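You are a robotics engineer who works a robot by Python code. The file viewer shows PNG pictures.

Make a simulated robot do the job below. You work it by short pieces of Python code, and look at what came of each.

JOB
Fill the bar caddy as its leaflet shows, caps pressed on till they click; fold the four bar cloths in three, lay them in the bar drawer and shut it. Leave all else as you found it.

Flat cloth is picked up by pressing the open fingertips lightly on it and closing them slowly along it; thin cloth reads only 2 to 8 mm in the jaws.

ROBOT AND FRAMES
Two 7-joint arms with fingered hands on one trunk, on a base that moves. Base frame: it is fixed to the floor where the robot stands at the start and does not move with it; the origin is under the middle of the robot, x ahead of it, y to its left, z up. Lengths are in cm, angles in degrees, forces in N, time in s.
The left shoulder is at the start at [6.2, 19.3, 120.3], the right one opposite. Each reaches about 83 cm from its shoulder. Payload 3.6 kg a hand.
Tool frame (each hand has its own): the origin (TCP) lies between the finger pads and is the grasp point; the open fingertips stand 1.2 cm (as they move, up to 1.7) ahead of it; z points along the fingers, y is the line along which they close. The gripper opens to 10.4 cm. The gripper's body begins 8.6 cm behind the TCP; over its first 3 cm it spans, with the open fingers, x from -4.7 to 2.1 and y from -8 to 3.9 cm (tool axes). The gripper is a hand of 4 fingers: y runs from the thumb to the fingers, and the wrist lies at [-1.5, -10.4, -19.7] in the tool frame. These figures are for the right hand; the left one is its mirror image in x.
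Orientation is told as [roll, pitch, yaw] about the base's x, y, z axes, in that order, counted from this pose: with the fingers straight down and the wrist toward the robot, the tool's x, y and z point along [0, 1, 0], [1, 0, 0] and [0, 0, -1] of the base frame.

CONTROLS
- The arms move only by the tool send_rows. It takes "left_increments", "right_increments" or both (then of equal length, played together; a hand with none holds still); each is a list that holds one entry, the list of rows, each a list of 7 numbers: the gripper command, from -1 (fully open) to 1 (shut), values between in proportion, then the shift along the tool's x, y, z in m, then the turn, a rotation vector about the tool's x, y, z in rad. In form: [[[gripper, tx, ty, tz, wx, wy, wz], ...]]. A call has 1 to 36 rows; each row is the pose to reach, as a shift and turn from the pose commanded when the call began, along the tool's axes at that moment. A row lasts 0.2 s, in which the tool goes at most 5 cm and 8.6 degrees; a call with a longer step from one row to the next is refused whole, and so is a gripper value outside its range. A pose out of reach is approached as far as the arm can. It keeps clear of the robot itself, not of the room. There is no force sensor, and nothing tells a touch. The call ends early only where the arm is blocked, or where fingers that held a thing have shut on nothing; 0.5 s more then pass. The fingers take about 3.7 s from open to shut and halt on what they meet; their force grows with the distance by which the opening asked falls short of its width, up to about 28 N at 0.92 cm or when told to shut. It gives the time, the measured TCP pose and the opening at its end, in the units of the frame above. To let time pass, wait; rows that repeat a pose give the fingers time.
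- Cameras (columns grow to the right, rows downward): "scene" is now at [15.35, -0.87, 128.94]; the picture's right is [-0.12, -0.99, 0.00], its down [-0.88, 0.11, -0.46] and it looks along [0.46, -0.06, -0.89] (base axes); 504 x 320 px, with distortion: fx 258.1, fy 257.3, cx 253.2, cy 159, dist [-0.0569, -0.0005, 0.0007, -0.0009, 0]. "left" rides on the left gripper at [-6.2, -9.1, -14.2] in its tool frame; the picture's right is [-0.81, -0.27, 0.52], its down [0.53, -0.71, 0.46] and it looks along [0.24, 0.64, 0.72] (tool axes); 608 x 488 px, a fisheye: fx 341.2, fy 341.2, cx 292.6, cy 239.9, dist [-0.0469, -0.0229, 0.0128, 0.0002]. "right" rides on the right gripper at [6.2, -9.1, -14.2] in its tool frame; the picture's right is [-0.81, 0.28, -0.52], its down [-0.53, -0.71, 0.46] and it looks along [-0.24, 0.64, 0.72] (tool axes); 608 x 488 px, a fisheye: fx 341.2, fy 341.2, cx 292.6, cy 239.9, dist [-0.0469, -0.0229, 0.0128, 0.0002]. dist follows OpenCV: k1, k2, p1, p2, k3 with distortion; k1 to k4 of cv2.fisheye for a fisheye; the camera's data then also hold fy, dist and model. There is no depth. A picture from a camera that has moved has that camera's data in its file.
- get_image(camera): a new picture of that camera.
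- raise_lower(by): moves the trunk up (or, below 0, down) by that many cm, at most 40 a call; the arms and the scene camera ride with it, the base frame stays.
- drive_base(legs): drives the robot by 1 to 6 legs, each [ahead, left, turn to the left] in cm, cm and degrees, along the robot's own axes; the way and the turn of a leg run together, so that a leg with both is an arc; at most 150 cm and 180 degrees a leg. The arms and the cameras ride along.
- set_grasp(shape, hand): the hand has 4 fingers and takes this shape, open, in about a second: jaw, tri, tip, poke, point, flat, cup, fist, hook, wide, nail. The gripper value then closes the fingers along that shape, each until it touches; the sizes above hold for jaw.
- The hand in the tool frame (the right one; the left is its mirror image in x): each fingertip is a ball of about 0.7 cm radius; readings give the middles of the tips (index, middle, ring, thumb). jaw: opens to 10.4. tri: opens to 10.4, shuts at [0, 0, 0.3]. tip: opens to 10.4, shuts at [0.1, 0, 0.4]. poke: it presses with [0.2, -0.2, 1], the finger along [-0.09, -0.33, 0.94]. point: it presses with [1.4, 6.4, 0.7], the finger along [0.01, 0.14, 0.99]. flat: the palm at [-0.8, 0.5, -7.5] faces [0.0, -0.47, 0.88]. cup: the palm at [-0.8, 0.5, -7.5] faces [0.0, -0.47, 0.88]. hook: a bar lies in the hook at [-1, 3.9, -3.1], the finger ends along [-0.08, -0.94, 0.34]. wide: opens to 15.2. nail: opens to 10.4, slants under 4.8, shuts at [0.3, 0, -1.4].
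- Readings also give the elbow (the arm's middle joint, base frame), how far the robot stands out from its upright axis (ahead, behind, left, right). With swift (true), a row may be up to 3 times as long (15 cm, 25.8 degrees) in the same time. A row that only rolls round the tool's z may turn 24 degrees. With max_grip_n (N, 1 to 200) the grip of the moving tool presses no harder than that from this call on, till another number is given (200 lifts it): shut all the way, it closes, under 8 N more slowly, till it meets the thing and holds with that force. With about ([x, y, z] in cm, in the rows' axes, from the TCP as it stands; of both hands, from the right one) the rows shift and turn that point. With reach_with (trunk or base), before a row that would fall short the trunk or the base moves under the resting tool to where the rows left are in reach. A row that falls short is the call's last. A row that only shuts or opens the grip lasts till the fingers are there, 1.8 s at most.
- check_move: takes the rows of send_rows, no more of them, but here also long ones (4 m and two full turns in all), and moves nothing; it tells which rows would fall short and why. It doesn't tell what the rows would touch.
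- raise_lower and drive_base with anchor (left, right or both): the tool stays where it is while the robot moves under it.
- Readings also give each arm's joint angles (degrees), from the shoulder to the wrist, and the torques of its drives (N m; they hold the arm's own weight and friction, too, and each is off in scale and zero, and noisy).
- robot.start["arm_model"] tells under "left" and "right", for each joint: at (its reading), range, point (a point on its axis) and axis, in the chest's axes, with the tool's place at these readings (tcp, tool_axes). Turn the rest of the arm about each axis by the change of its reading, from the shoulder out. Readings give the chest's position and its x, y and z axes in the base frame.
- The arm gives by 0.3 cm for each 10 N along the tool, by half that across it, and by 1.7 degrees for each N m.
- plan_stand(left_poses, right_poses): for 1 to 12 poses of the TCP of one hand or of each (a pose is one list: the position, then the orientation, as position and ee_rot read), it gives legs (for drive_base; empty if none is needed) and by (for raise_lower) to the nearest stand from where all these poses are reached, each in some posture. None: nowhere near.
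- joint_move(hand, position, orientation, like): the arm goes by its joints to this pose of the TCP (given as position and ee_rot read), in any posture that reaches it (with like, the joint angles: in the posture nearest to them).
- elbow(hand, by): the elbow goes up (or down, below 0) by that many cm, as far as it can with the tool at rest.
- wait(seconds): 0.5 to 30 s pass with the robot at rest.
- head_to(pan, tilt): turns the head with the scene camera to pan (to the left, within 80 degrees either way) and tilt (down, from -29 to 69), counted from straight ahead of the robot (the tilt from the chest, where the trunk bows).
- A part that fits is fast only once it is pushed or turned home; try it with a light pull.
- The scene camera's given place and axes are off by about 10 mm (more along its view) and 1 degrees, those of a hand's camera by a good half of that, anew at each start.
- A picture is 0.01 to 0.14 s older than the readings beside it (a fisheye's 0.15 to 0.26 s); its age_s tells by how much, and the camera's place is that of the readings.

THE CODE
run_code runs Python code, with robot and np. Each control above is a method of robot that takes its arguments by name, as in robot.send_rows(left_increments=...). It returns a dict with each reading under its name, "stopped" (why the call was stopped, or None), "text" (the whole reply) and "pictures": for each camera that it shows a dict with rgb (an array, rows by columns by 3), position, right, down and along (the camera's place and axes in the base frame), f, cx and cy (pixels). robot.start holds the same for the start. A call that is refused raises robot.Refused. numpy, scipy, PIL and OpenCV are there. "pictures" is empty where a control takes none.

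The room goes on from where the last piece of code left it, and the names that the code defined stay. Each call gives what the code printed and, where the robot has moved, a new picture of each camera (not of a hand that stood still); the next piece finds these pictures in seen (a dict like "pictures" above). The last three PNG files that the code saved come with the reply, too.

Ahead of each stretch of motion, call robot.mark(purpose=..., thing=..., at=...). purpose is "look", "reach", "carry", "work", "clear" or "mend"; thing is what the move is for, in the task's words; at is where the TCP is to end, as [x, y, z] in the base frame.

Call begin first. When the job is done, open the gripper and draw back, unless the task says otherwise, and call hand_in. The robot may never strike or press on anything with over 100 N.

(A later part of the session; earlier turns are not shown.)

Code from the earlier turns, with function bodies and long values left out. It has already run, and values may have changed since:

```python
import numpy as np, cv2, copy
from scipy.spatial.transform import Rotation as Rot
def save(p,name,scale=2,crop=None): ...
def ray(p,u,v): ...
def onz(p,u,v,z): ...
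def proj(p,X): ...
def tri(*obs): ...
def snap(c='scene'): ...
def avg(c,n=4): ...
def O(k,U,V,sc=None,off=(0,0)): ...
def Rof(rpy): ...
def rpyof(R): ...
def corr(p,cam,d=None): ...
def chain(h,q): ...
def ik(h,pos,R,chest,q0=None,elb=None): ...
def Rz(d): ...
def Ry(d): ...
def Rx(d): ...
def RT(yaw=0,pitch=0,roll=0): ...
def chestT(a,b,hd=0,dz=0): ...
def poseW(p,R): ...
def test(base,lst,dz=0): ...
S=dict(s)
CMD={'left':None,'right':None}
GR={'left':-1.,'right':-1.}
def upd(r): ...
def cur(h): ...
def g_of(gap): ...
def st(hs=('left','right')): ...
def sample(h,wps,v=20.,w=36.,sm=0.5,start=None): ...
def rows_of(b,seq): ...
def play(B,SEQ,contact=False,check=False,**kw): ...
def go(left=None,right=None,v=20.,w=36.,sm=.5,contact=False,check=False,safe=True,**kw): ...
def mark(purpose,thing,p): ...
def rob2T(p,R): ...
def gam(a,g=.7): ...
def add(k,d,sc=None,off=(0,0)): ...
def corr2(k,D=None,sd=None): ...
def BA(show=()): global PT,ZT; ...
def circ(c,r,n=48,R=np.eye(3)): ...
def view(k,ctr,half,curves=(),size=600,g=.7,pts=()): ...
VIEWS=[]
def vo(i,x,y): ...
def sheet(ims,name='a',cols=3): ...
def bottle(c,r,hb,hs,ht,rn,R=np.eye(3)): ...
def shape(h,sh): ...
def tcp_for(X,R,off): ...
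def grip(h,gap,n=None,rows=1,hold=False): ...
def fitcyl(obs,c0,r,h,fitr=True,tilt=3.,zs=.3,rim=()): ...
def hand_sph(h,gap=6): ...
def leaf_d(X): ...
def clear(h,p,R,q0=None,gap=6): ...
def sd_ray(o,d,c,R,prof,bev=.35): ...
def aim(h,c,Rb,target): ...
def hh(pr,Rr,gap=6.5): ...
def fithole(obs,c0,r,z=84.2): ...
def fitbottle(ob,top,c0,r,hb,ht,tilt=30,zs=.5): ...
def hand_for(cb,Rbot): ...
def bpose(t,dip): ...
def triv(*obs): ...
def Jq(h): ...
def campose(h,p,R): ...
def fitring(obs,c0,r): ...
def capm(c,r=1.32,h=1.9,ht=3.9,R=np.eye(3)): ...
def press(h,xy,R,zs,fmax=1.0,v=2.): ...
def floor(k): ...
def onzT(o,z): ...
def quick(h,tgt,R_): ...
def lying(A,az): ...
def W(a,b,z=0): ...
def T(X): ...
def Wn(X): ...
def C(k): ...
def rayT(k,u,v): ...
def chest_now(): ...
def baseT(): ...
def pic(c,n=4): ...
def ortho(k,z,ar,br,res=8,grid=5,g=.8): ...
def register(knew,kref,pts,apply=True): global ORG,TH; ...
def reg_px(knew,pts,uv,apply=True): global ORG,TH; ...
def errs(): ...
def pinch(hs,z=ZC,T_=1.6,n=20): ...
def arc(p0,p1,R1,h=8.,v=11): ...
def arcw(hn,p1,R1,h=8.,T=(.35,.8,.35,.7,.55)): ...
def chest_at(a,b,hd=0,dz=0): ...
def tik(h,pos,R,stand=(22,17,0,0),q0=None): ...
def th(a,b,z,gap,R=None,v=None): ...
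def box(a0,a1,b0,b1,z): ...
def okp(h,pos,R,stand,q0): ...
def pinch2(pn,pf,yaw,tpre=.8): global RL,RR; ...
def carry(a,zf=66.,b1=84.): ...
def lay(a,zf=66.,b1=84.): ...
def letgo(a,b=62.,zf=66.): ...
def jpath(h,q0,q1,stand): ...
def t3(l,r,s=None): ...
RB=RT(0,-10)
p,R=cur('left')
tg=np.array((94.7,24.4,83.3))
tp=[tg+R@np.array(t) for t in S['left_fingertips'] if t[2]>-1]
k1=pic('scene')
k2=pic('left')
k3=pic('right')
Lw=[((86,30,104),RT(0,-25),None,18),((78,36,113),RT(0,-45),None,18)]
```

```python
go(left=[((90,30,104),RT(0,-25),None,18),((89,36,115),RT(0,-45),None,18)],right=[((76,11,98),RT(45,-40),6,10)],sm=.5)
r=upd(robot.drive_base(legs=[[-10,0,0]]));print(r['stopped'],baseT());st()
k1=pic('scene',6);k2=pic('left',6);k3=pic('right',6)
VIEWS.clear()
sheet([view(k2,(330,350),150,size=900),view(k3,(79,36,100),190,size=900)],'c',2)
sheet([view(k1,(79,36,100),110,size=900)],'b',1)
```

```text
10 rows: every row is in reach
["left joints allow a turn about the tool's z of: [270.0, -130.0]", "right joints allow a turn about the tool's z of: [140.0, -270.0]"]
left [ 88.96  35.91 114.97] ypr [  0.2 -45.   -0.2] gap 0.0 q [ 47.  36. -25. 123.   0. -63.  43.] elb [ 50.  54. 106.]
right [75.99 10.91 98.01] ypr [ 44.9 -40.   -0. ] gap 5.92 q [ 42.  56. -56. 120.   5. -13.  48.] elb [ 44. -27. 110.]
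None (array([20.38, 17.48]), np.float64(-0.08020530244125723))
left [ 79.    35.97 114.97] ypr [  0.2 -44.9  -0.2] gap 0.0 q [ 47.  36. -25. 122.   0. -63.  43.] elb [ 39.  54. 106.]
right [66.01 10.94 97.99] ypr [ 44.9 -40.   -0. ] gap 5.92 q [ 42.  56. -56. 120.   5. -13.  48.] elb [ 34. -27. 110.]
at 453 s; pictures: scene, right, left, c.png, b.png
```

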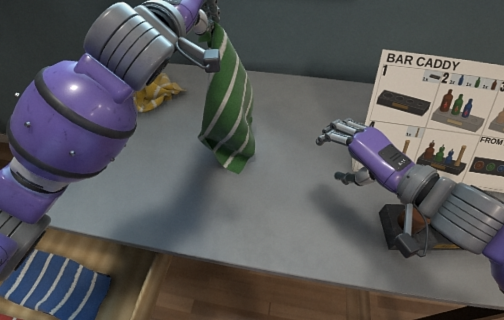

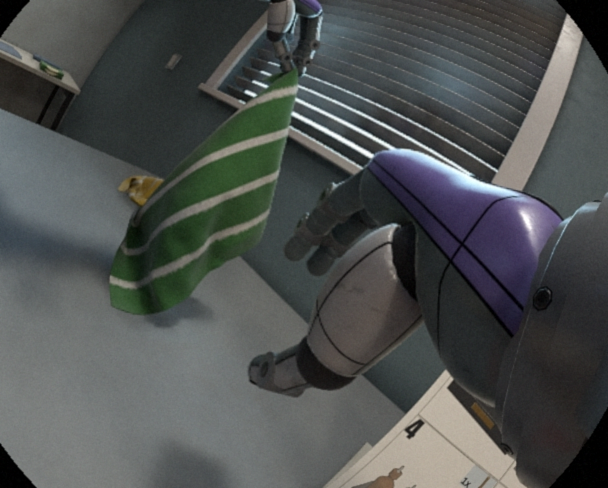

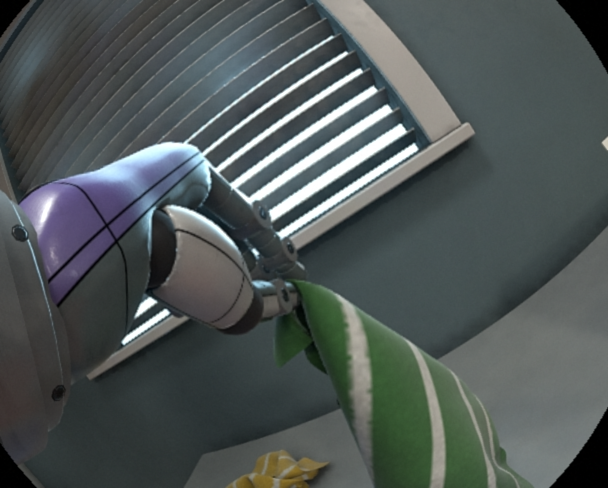

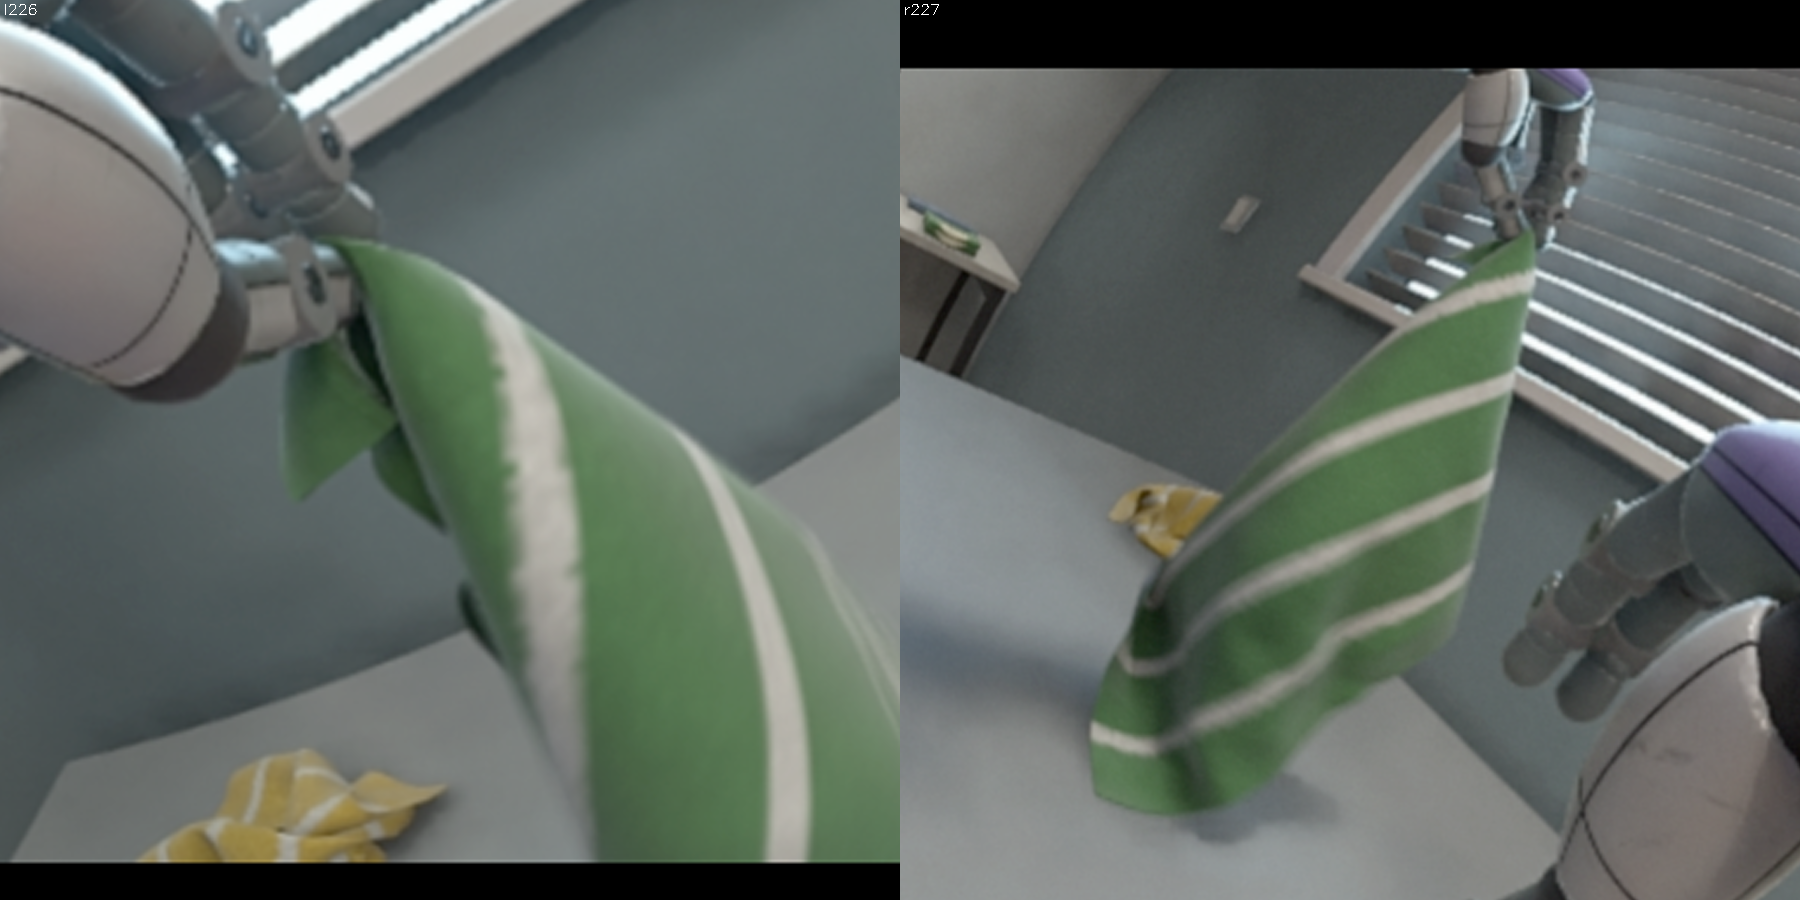

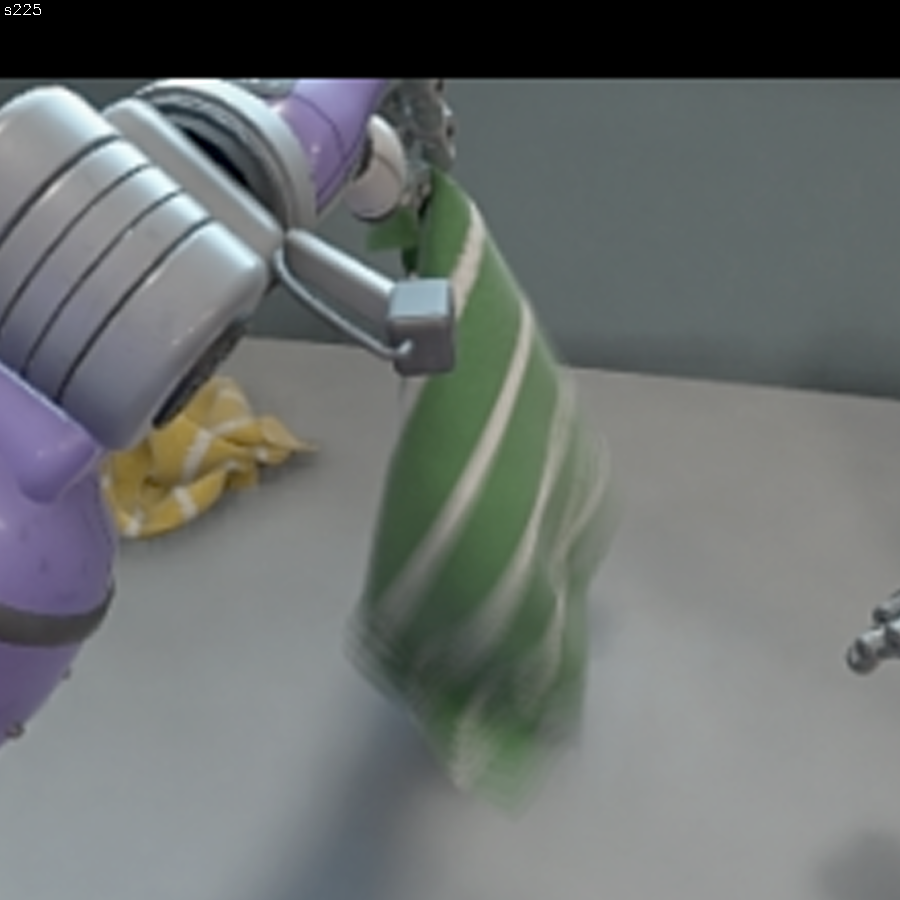

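```python
upd(robot.wait(seconds=1.0))
k1=pic('scene',4);k2=pic('left',4);k3=pic('right',4)
VIEWS.clear()
sheet([view(k1,(79,36,97),100,size=950),view(k3,(79,36,98),150,size=950)],'c',2)
```

```text
at 456 s; pictures: scene, c.png
```

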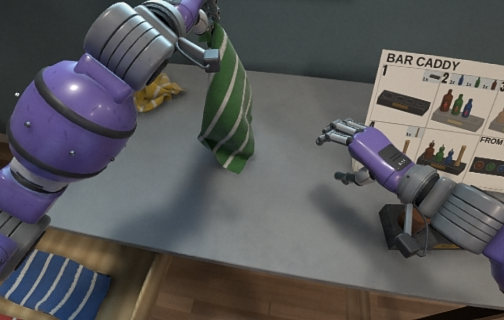

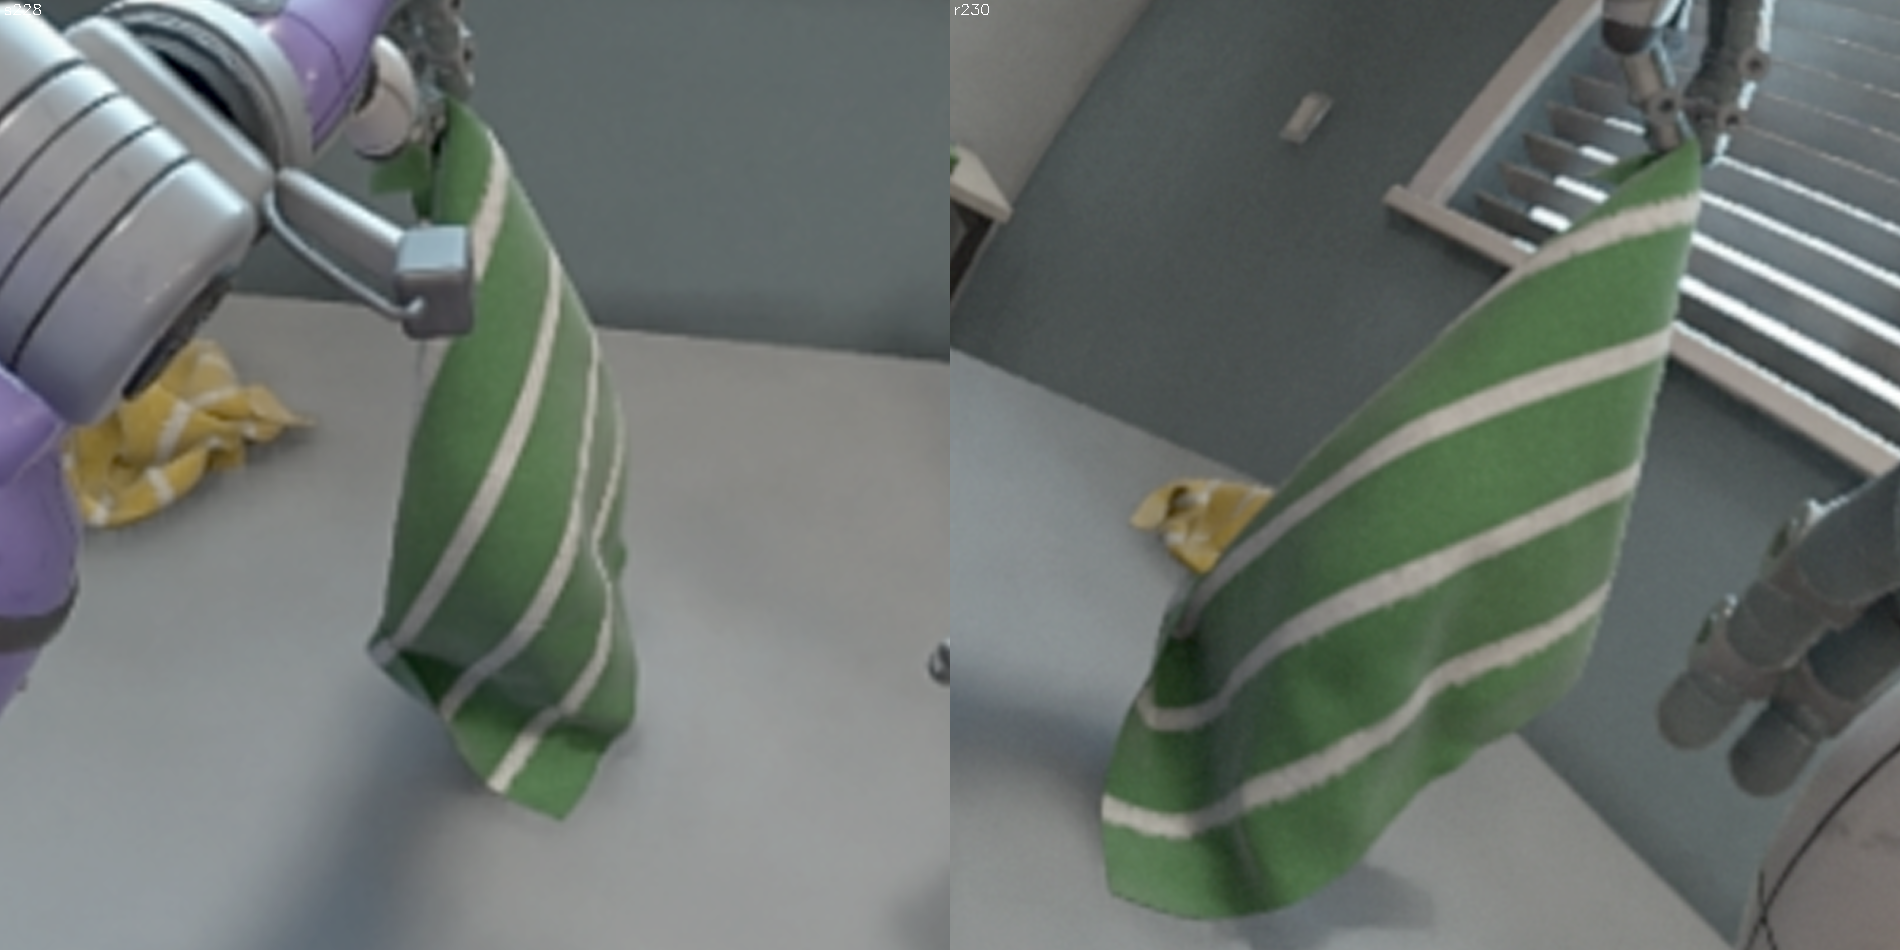

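```python
print('D',triv(vo(0,565,820),vo(1,1110-950,888)))
print('C?',triv(vo(0,624,555),vo(1,1580-950,680)),triv(vo(0,622,425),vo(1,1605-950,595)),triv(vo(0,595,340),vo(1,1635-950,475)),triv(vo(0,553,255),vo(1,1668-950,340)))
stand=(20.4,17.5,0,0);ql=S['left_joint angles'];qr=S['right_joint angles']
for pos,R in(((72,36,116),RT(-90,-15)),((72,36,116),RT(-110,-15)),((70,32,116),RT(-110,-30)),((76,8,117),RT(-90,-15)),((76,8,117),RT(-70,-30)),((74,12,117),RT(-70,-30)),((76,42,82),RT(-90,10))):
    print('L',pos,tik('left',pos,R,stand,[70,30,-50,70,80,-90,-50]))
Rh=np.array([[0,0,1.],[1,0,0],[0,1,0]]).T
for yw in(0,-30,-60):
    print('Rh',yw,tik('right',(67,28,93),Rz(yw)@Rh,stand,qr))
for pos,R in(((53,8,117),RT(0,-30)),((53,8,117),RT(20,-50)),((53,12,117),RT(45,-60)),((53,25,100),RT(20,-30)),((53,42,82),RT(10,-10)),((53,42,82),RT(30,-10))):
    print('R',pos,tik('right',pos,R,stand,qr))
```

```text
D (array([71.06, 30.6 , 80.24]), [0.04, 0.04])
C? (array([79.65, 26.99, 94.67]), [2.33, 2.33]) (array([83.57, 29.18, 97.94]), [0.55, 0.55]) (array([ 83.09,  30.6 , 102.63]), [0.15, 0.15]) (array([ 81.55,  31.97, 107.68]), [0.14, 0.14])
L (72, 36, 116) e 0.0 marg 15(j6) q [  82.   38.  -30.   72.  104. -100.  -58.] elb [ 48.  54. 119.] wr [ 74.  51. 132.]
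L (72, 36, 116) e 0.0 marg 0(j6) q [  92.   30.  -37.   52.  107. -115.  -78.] elb [ 51.  50. 122.] wr [ 79.  50. 132.]
L (70, 32, 116) e 0.0 marg 3(j6) q [  82.   28.  -27.   57.  114. -112.  -72.] elb [ 51.  50. 118.] wr [ 78.  49. 128.]
L (76, 8, 117) e 0.0 marg 27(j2) q [ 92.   4. -41.  57.  88. -83. -47.] elb [ 55.  37. 122.] wr [ 78.  23. 133.]
L (76, 8, 117) e 0.0 marg 36(j2) q [ 76.  13. -36.  85.  75. -64. -24.] elb [ 52.  41. 113.] wr [ 71.  26. 129.]
L (74, 12, 117) e 0.0 marg 42(j2) q [ 72.  19. -33.  93.  78. -67. -23.] elb [ 50.  45. 112.] wr [ 69.  30. 129.]
L (76, 42, 82) e 0.0 marg 20(j4) q [  75.   20.  -49.   22.   81.  -77. -101.] elb [ 51.  45. 113.] wr [ 77.  49. 103.]
Rh 0 e 0.0 marg 46(j2) q [ 44.  23. -66.  81.  34.  15.  92.] elb [ 39. -12. 101.] wr [57.  8. 92.]
Rh -30 e 0.0 marg 15(j2) q [  9.  -8. -26.  89.  20.   5.  60.] elb [23.  3. 96.] wr [48. 16. 92.]
Rh -60 e 7.0 marg 7(j2) q [  3. -16. -28. 101. -63. -24. 129.] elb [20.  8. 98.] wr [46. 20. 98.]
R (53, 8, 117) e 23.1 marg 24(j4) q [ 118.   75. -119.  120.  -17.    6.  125.] elb [ 34. -32. 128.] wr [ 56. -14. 119.]
R (53, 8, 117) e 17.9 marg 24(j4) q [ 16.  60. -40. 120.  49.  43.  -6.] elb [ 26. -28. 110.] wr [ 46. -10. 101.]
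R (53, 12, 117) e 12.1 marg 24(j4) q [ 64.  69. -81. 120.  44.  43.  17.] elb [ 34. -30. 118.] wr [ 52. -10. 108.]
R (53, 25, 100) e 0.0 marg 7(j4) q [ 22.  12. -65. 137. -36. -79.  40.] elb [28. -6. 96.] wr [ 36.  17. 112.]
R (53, 42, 82) e 0.0 marg 4(j2) q [ 30. -19. -72.  74. -36. -75.  67.] elb [31. 10. 99.] wr [ 40.  38. 100.]
R (53, 42, 82) e 0.0 marg 13(j2) q [ 35. -10. -74.  83. -20. -65.  51.] elb [34.  6. 99.] wr [ 42.  34. 100.]
at 456 s; pictures: none, as the robot has not moved
```

```python
mark('reach','green bar cloth',(68,30,98))
Lw=[((72,39,119.5),RT(-92,-30))]
Rw=[((64,15,99),Rh,7)]
go(left=Lw,right=Rw,w=32,sm=.8)
upd(robot.wait(seconds=1.5))
k1=pic('scene',3);k2=pic('left',3);k3=pic('right',3)
VIEWS.clear()
sheet([view(k1,(72,37,99),110,size=950),view(k3,(72,37,99),170,size=950)],'c',2)
```

```text
19 rows: every row is in reach
["left joints allow a turn about the tool's z of: [20.0, -230.0]", "right joints allow a turn about the tool's z of: [200.0, -360.0]"]
left [ 71.98  38.99 119.49] ypr [-91.9 -29.8   0. ] gap 0.0 q [ 86.  44. -36.  61. 124. -99. -67.] elb [ 47.  57. 121.]
right [64.05 15.04 98.97] ypr [-0.1  0.1 90.1] gap 7.0 q [ 46.  51. -70. 103.  46.  19.  92.] elb [ 36. -24. 109.]
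at 463 s; pictures: scene, right, left, c.png
```

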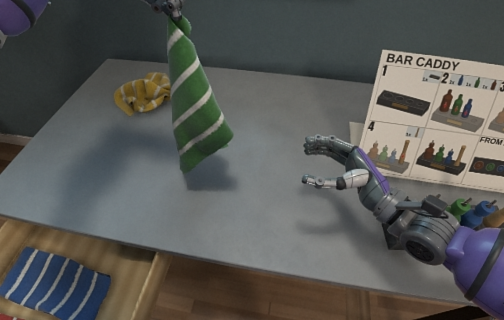

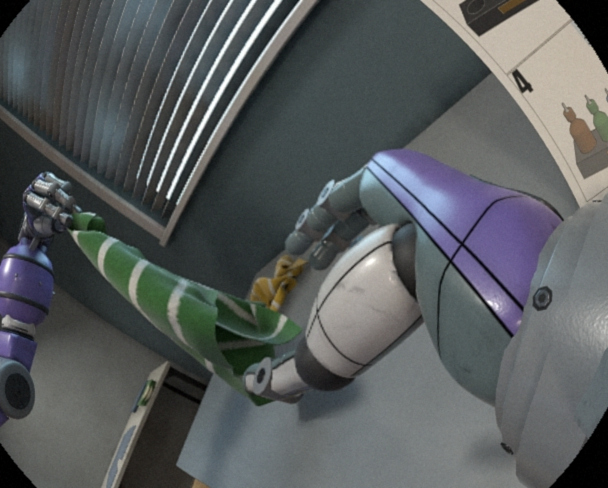

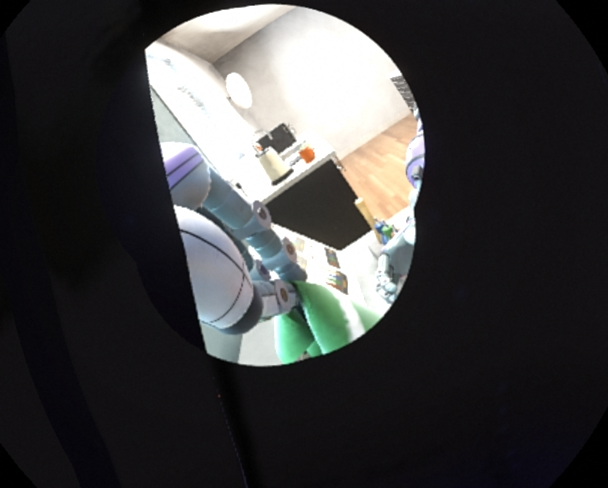

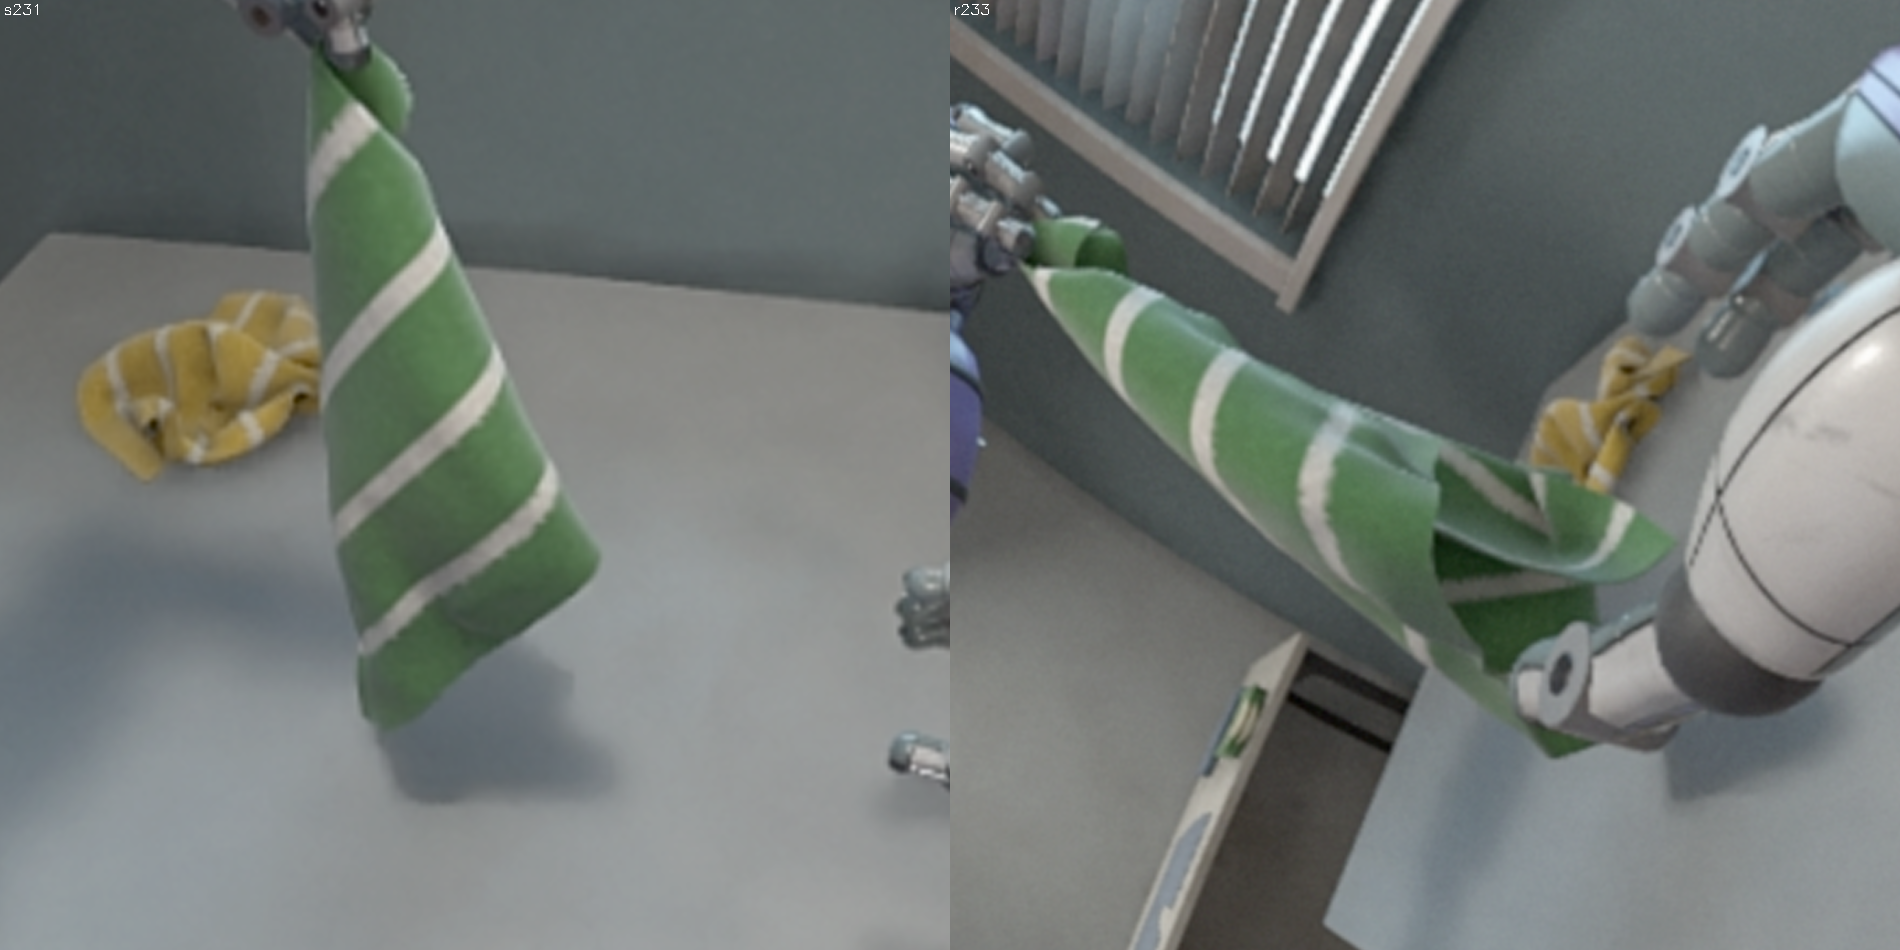

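```python
g0=cur('left')[0]+cur('left')[1]@np.array([0,0,.4])
def onsph(o,r):
    p,d=rayT(*o);d=d/np.linalg.norm(d);m=p-g0;B=m@d;D=B*B-(m@m-r*r)
    return [np.round(p+d*(-B+s*np.sqrt(D)),1) for s in(-1,1)] if D>0 else ('miss',np.round(p-d*B,1),round(np.sqrt(m@m-B*B),1))
for nm,o,r in(('C',vo(1,1440-950,483),22.5),('C',vo(1,1440-950,483),23.3),('s5',vo(1,1335-950,425),19.3),('s4',vo(1,1235-950,352),14.5),('A',vo(1,1672-950,542),36.5),('silh',vo(0,600,560),23.8),('silh5',vo(0,550,475),20)):
    print(nm,onsph(o,r))
print(triv(vo(0,550,480),vo(1,1315-950,495)),triv(vo(0,598,562),vo(1,1432-950,560)),triv(vo(0,497,360),vo(1,1205-950,410)))
p,d=rayT(*vo(1,1440-950,483));d/=np.linalg.norm(d)
for t in range(22,38,2):
    X=p+d*t;print(np.round(X,1),round(np.linalg.norm(X-g0),1),np.round(proj(C(k1),Wn(X))[0]@VIEWS[0][1][:,:2].T+VIEWS[0][1][:,2]))
```

```text
C [array([67.8, 27.9, 99.9]), array([74.8, 42.9, 97.2])]
C [array([ 67. ,  26.1, 100.3]), array([75.6, 44.6, 96.9])]
s5 [array([ 67.7,  28.1, 103.7]), array([ 76.8,  48. , 102.9])]
s4 [array([ 68.9,  30.3, 107.8]), array([ 77.4,  48.3, 109.7])]
A [array([ 60.1,   9.7, 100.5]), array([79.2, 44. , 83.8])]
silh [array([ 52.8,  25.3, 115.1]), array([69.3, 30.3, 97.1])]
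silh5 [array([ 56.1,  27.5, 114.7]), array([ 71.6,  33. , 100. ])]
(array([ 67.06,  31.69, 103.32]), [0.51, 0.51]) (array([66.53, 29.76, 99.09]), [0.58, 0.58]) (array([ 68.27,  33.72, 108.31]), [0.52, 0.52])
[ 64.3  20.5 101.3] 26.7 [799. 606.]
[ 65.2  22.3 101. ] 25.5 [759. 591.]
[ 66.   24.1 100.6] 24.4 [719. 576.]
[ 66.8  25.9 100.3] 23.4 [681. 562.]
[ 67.7  27.7 100. ] 22.6 [645. 548.]
[68.5 29.5 99.7] 21.9 [610. 535.]
[69.4 31.2 99.3] 21.4 [577. 523.]
[70.2 33.  99. ] 21.0 [545. 511.]
at 463 s; pictures: none, as the robot has not moved
```

```python
go(right=[((67.6,25,100.6),Rh,6.5,14),((67.6,31.4,100.6),None,None,7)],sm=.4)
k1=pic('scene',3);k3=pic('right',3)
VIEWS.clear()
sheet([view(k1,(67.6,31.4,100.6),50,size=800),view(k3,(290,310),130,size=800)],'c',2)
```

```text
11 rows: every row is in reach
["right joints allow a turn about the tool's z of: [170.0, -90.0]"]
right [ 67.57  31.41 100.7 ] ypr [ 0.  0. 90.] gap 6.79 q [ 42.  20. -56.  93.  43.  -2.  79.] elb [ 38. -10. 101.]
at 465 s; pictures: scene, right, c.png
```

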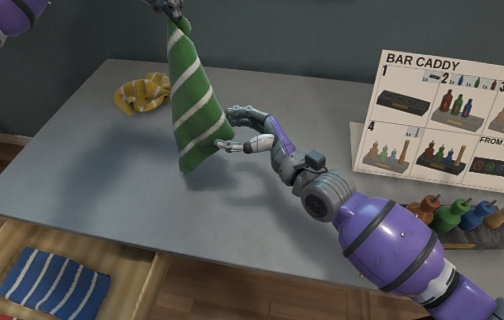

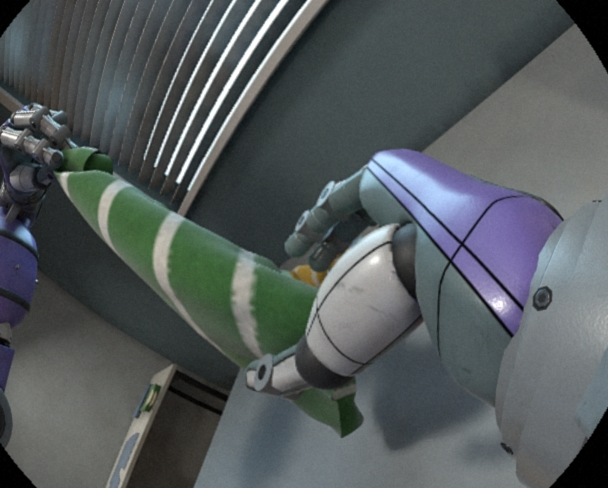

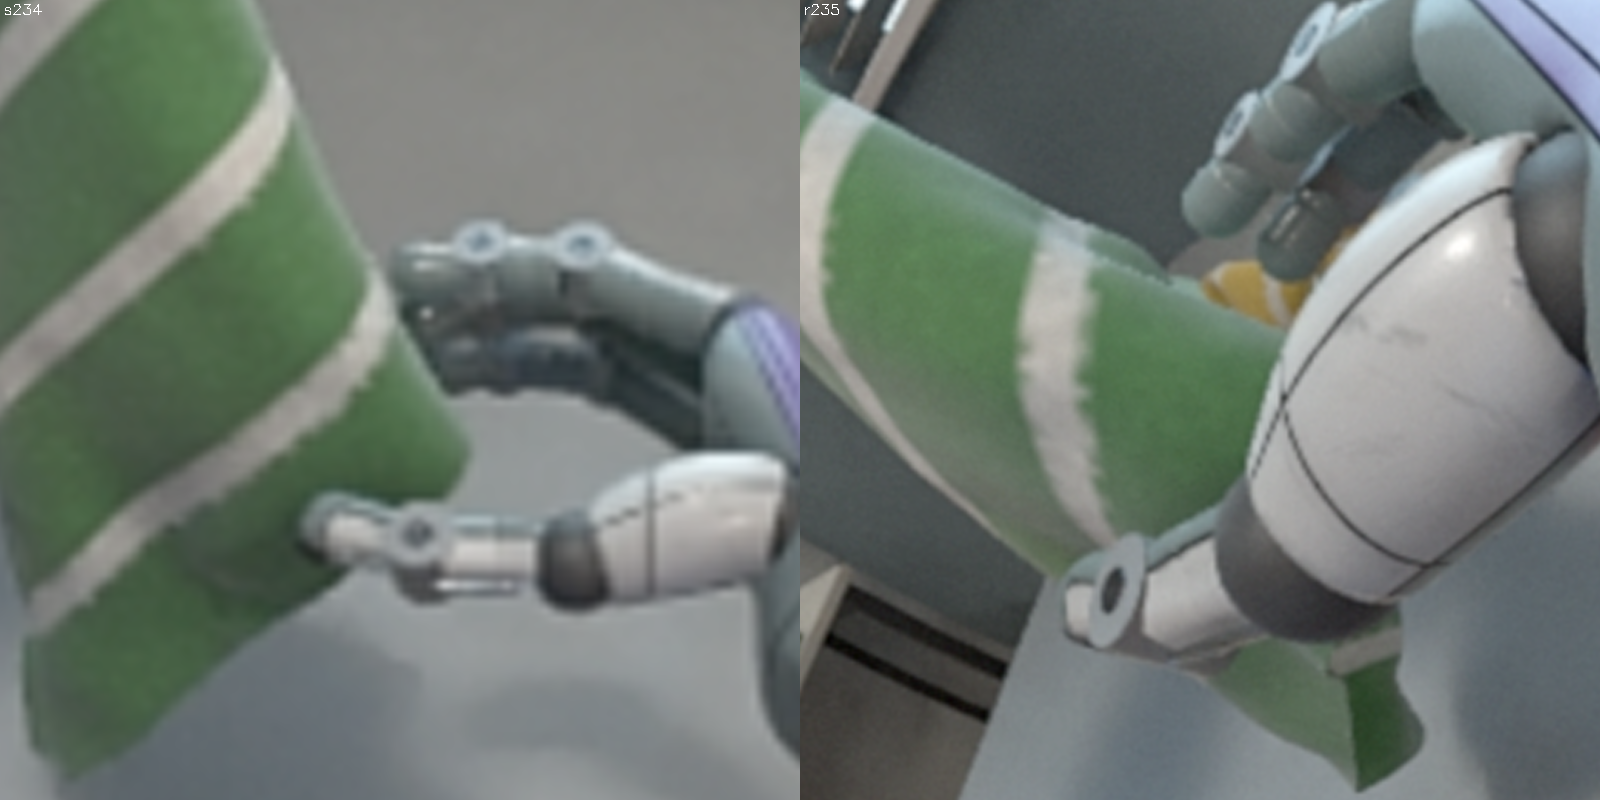

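```python
go(right=[((67.6,31.8,100.3),None,0,None,2.0),(None,None,None,None,.3)],sm=.2,max_grip_n=15)
k3=pic('right',3);k1=pic('scene',3)
sheet([view(k1,(67.6,31.4,100.6),50,size=700),view(k3,(290,310),130,size=700)],'c',2)
print(np.linalg.norm(cur('left')[0]-cur('right')[0]))
def pair(M,ang,D):
    u=np.array([np.cos(np.radians(ang)),np.sin(np.radians(ang)),0]);M=np.array(M,float);return M+u*D/2,M-u*D/2
def pw2(M,ang,D,RL_,RR_,dt):
    l,r=pair(M,ang,D);return (l,RL_,None,99,dt),(r,RR_,None,99,dt)
HG=[((78,37,119),RT(-65,-42),None,99,1.1),((70,19,112),Rot.from_matrix([Rh,RT(10,-55)]).mean().as_matrix(),None,99,1.1)]
h2=pw2((79.3,11,118.5),32,20.8,RT(-40,-55),RT(10,-55),1.6)
go(left=[HG[0],h2[0]],right=[HG[1],h2[1]],check=True,w=50)
```

```text
15 rows: every row is in reach
["right joints allow a turn about the tool's z of: [170.0, -90.0]"]
right [ 67.61  31.71 100.24] ypr [-0.1  0.1 90. ] gap 0.69 q [ 42.  19. -56.  92.  43.  -1.  78.] elb [ 38. -10. 101.]
21.051482133094577
16 rows: every row is in reach
at 471 s; pictures: scene, right, c.png
```

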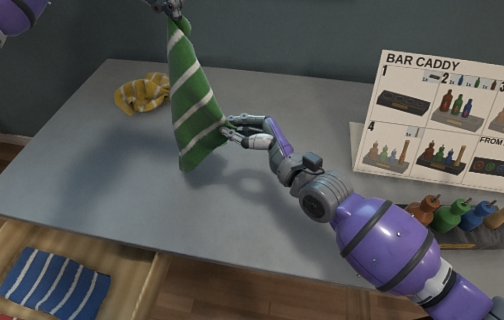

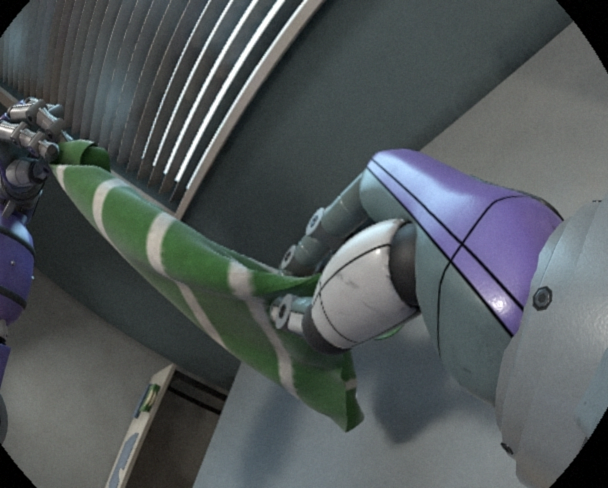

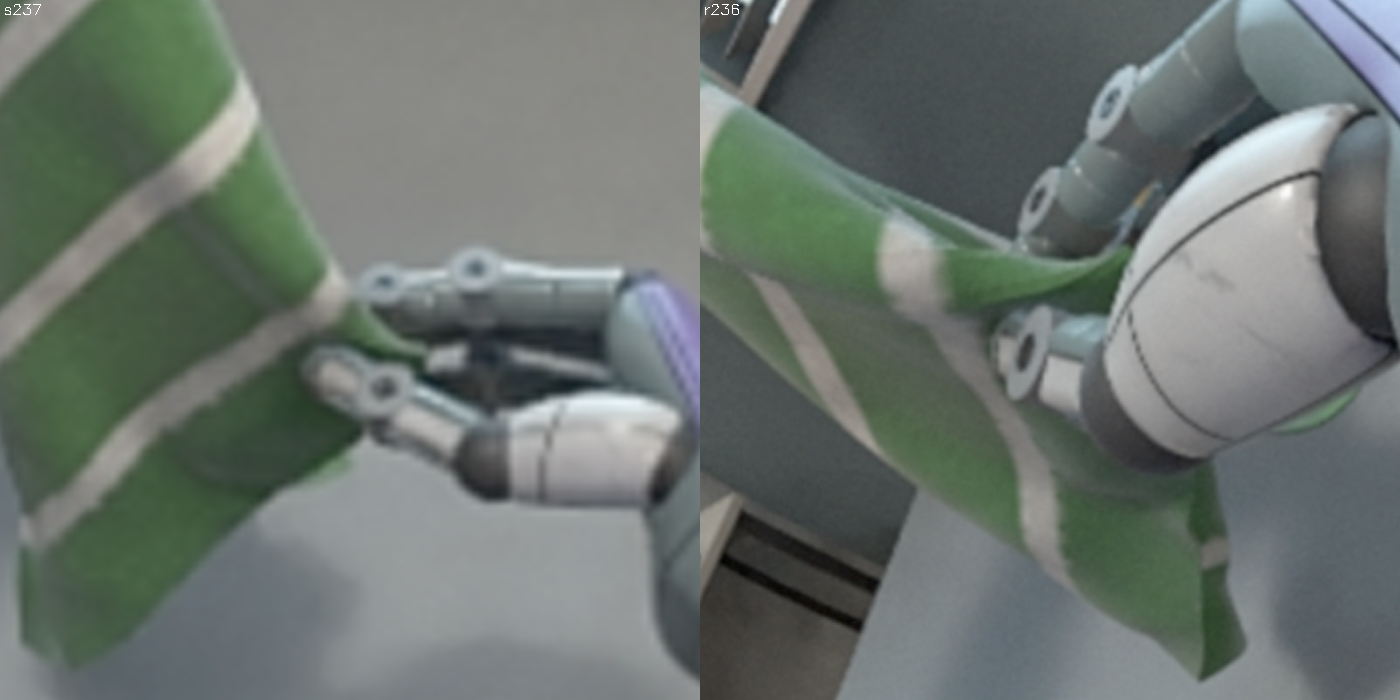

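```python
mark('work','green bar cloth',(70,7,118.5))
h2=pw2((79,12.5,119),32,20.8,RT(-40,-52),RT(10,-52),1.7)
go(left=[HG[0],h2[0]],right=[HG[1],h2[1]],w=50,sm=.8)
upd(robot.wait(seconds=.8))
k1=pic('scene',2);k2=pic('left',2);k3=pic('right',2)
VIEWS.clear()
sheet([view(k1,(79,12.5,98),120,size=950)],'c',1)
```

```text
18 rows: every row is in reach
Traceback (most recent call last):
  File "code175", line 4, in <module>
    go(left=[HG[0],h2[0]],right=[HG[1],h2[1]],w=50,sm=.8)
    ~~^^^^^^^^^^^^^^^^^^^^^^^^^^^^^^^^^^^^^^^^^^^^^^^^^^^
  File "code12", line 68, in go
    ok=play(B,SEQ,contact,**kw);st(list(SEQ));return ok
  File "code12", line 50, in play
    r=upd(robot.send_rows(**{h+'_increments':[rows_of(B[h],SEQ[h][i0:i1])] for h in SEQ},**kw));LOG.append(r['text'])
          ~~~~~~~~~~~~~~~^^^^^^^^^^^^^^^^^^^^^^^^^^^^^^^^^^^^^^^^^^^^^^^^^^^^^^^^^^^^^^^^^^^^^
Refused: row 5 steps farther than a row can; nothing moved
at 471 s; pictures: scene
```

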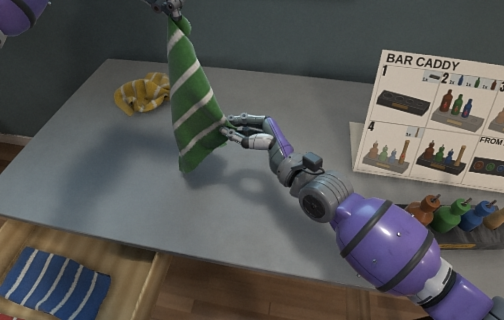

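```python
def go2(wps,v=18.,w=38.,**kw):
    "wps: list of ((posL,RL,gapL),(posR,RR,gapR)[,min_dt]) played in step"
    last={h:(CMD[h] if CMD[h] is not None else cur(h)) for h in('left','right')};out={'left':[],'right':[]};g={h:GR[h] for h in last}
    for wp in wps:
        dt=wp[2] if len(wp)>2 else .02;new={}
        for h,x in zip(('left','right'),wp[:2]):
            p=last[h][0] if x[0] is None else np.array(x[0],float);R=last[h][1] if len(x)<2 or x[1] is None else x[1];gp=x[2] if len(x)>2 else None
            dt=max(dt,np.linalg.norm(p-last[h][0])/v,np.degrees(Rot.from_matrix(last[h][1].T@R).magnitude())/w)
            if gp is not None: dt=max(dt,abs(g_of(gp)-g[h])*5.2/2.8);g[h]=g_of(gp)
            last[h]=(p,R);new[h]=(p,R,gp)
        for h in new: out[h].append(new[h]+(999,dt))
    return go(**out,w=999,**kw)
def pr(M,ang,D,RL_,RR_,*a):
    l,r=pair(M,ang,D);return ((l,RL_),(r,RR_))+a
go2([(HG[0][:2],HG[1][:2]),pr((79,12.5,119),32,20.8,RT(-40,-52),RT(10,-52),1.7)],sm=.8)
upd(robot.wait(seconds=.8))
k1=pic('scene',2);k2=pic('left',2);k3=pic('right',2)
VIEWS.clear()
sheet([view(k1,(79,12.5,98),120,size=950)],'c',1)
```

```text
19 rows: every row is in reach
["left joints allow a turn about the tool's z of: [0.0, -190.0]", "right joints allow a turn about the tool's z of: [100.0, -310.0]"]
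left [ 87.82  17.95 119.04] ypr [-39.5 -52.1  -0.7] gap 0.0 q [ 75.  28. -46.  85.  57. -22.   1.] elb [ 49.  49. 114.]
right [ 70.08   6.99 119.01] ypr [  9.8 -52.4   0.2] gap 0.48 q [ 48.  40. -36. 142.  -6. -69.  51.] elb [ 39. -21. 107.]
at 477 s; pictures: scene, right, left, c.png
```

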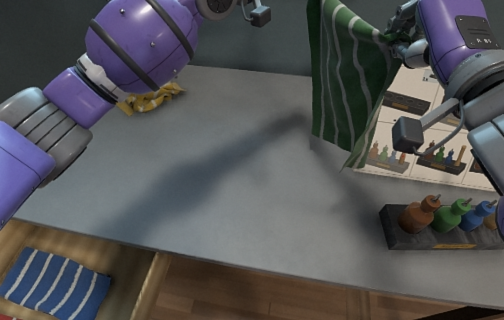

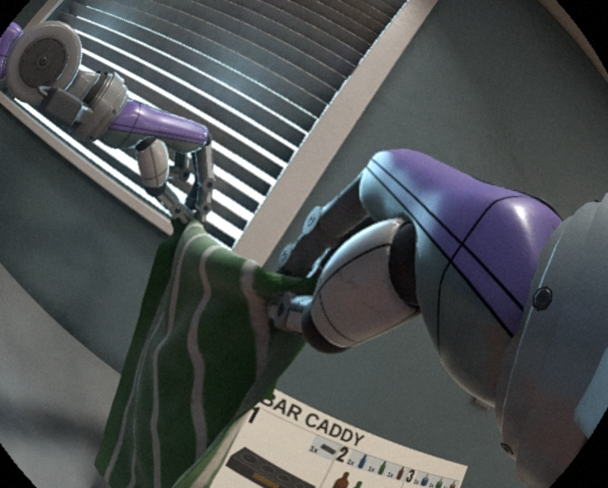

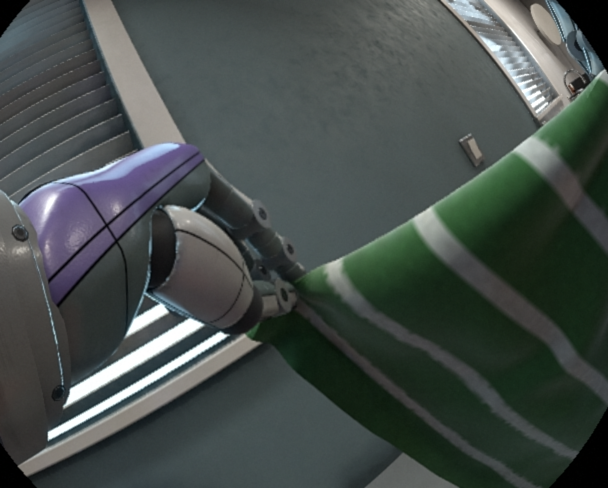

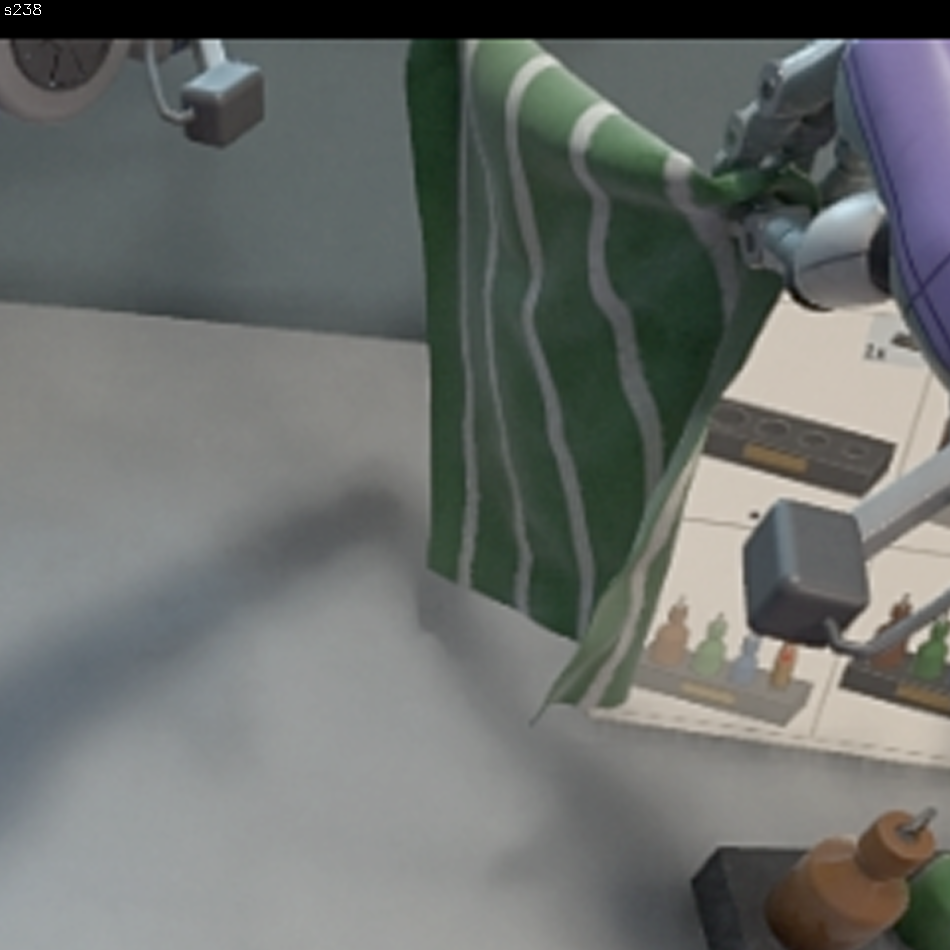

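```python
print(RT(0,0,30)[:,2])
pR=cur('right')[0]
for yw in(-20,-35,-50):
    for pt in(-30,-50):
        for rl in(0,25):
            print(yw,pt,rl,tik('right',pR+[2,0,0],RT(yw,pt,rl),stand,S['right_joint angles']))
```

```text
[ 0.    0.5  -0.87]
-20 -30 0 e 0.0 marg 0(j6) q [  64.    8.  -37.  124.  -21. -115.   39.] elb [ 49.  -5. 108.] wr [ 54.  12. 131.]
-20 -30 25 e 0.0 marg 10(j4) q [ 58.  24. -30. 134.   4. -96.  60.] elb [ 45. -14. 107.] wr [ 52.   4. 129.]
-20 -50 0 e 0.0 marg 14(j6) q [  58.   16.  -48.  128.  -38. -101.   47.] elb [ 45.  -9. 105.] wr [ 51.  13. 124.]
-20 -50 25 e 0.0 marg 7(j4) q [ 46.  27. -35. 137. -19. -76.  61.] elb [ 40. -15. 104.] wr [ 50.   5. 122.]
-35 -30 0 e 0.0 marg 1(j6) q [  61.   -7.  -33.  115.  -47. -114.   32.] elb [ 47.   3. 107.] wr [ 56.  17. 131.]
-35 -30 25 e 0.0 marg 8(j6) q [  58.   12.  -34.  130.  -18. -107.   59.] elb [ 46.  -7. 106.] wr [ 52.   9. 129.]
-35 -50 0 e 0.0 marg 5(j6) q [  60.    6.  -51.  117.  -52. -110.   46.] elb [ 47.  -4. 106.] wr [ 53.  18. 124.]
-35 -50 25 e 0.0 marg 12(j4) q [ 50.  17. -43. 132. -38. -90.  61.] elb [ 42. -10. 103.] wr [ 50.  11. 122.]
-50 -30 0 e 0.0 marg 0(j6) q [  62.  -16.  -30.  103.  -64. -115.   36.] elb [ 47.   8. 108.] wr [ 59.  21. 131.]
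-50 -30 25 e 0.0 marg 0(j6) q [  60.    4.  -38.  123.  -37. -115.   60.] elb [ 47.  -2. 106.] wr [ 53.  14. 129.]
-50 -50 0 e 0.0 marg 0(j6) q [  62.   -3.  -49.  104.  -66. -115.   46.] elb [ 47.   1. 107.] wr [ 57.  23. 124.]
-50 -50 25 e 0.0 marg 13(j6) q [  54.    9.  -49.  123.  -53. -102.   61.] elb [ 44.  -5. 104.] wr [ 52.  16. 122.]
at 477 s; pictures: none, as the robot has not moved
```

```python
go2([pr((79.8,13.5,118.5),40,21.0,RT(-42,-45),RT(-45,-45,25))],sm=.6,w=34)
upd(robot.wait(seconds=.8))
k1=pic('scene',2);k2=pic('left',2);k3=pic('right',2)
VIEWS.clear()
sheet([view(k1,(79,12.5,98),120,size=950)],'c',1)
```

```text
9 rows: every row is in reach
["left joints allow a turn about the tool's z of: [0.0, 0.0]", "right joints allow a turn about the tool's z of: [60.0, -340.0]"]
left [ 87.84  20.28 118.57] ypr [-42.1 -45.1   0.2] gap 0.0 q [ 80.  31. -51.  83.  70. -28.  -6.] elb [ 50.  51. 116.]
right [ 71.79   6.83 118.49] ypr [-44.9 -44.9  24.8] gap 0.48 q [  52.   10.  -44.  128.  -45. -101.   59.] elb [ 44.  -5. 103.]
at 480 s; pictures: scene, right, left, c.png
```

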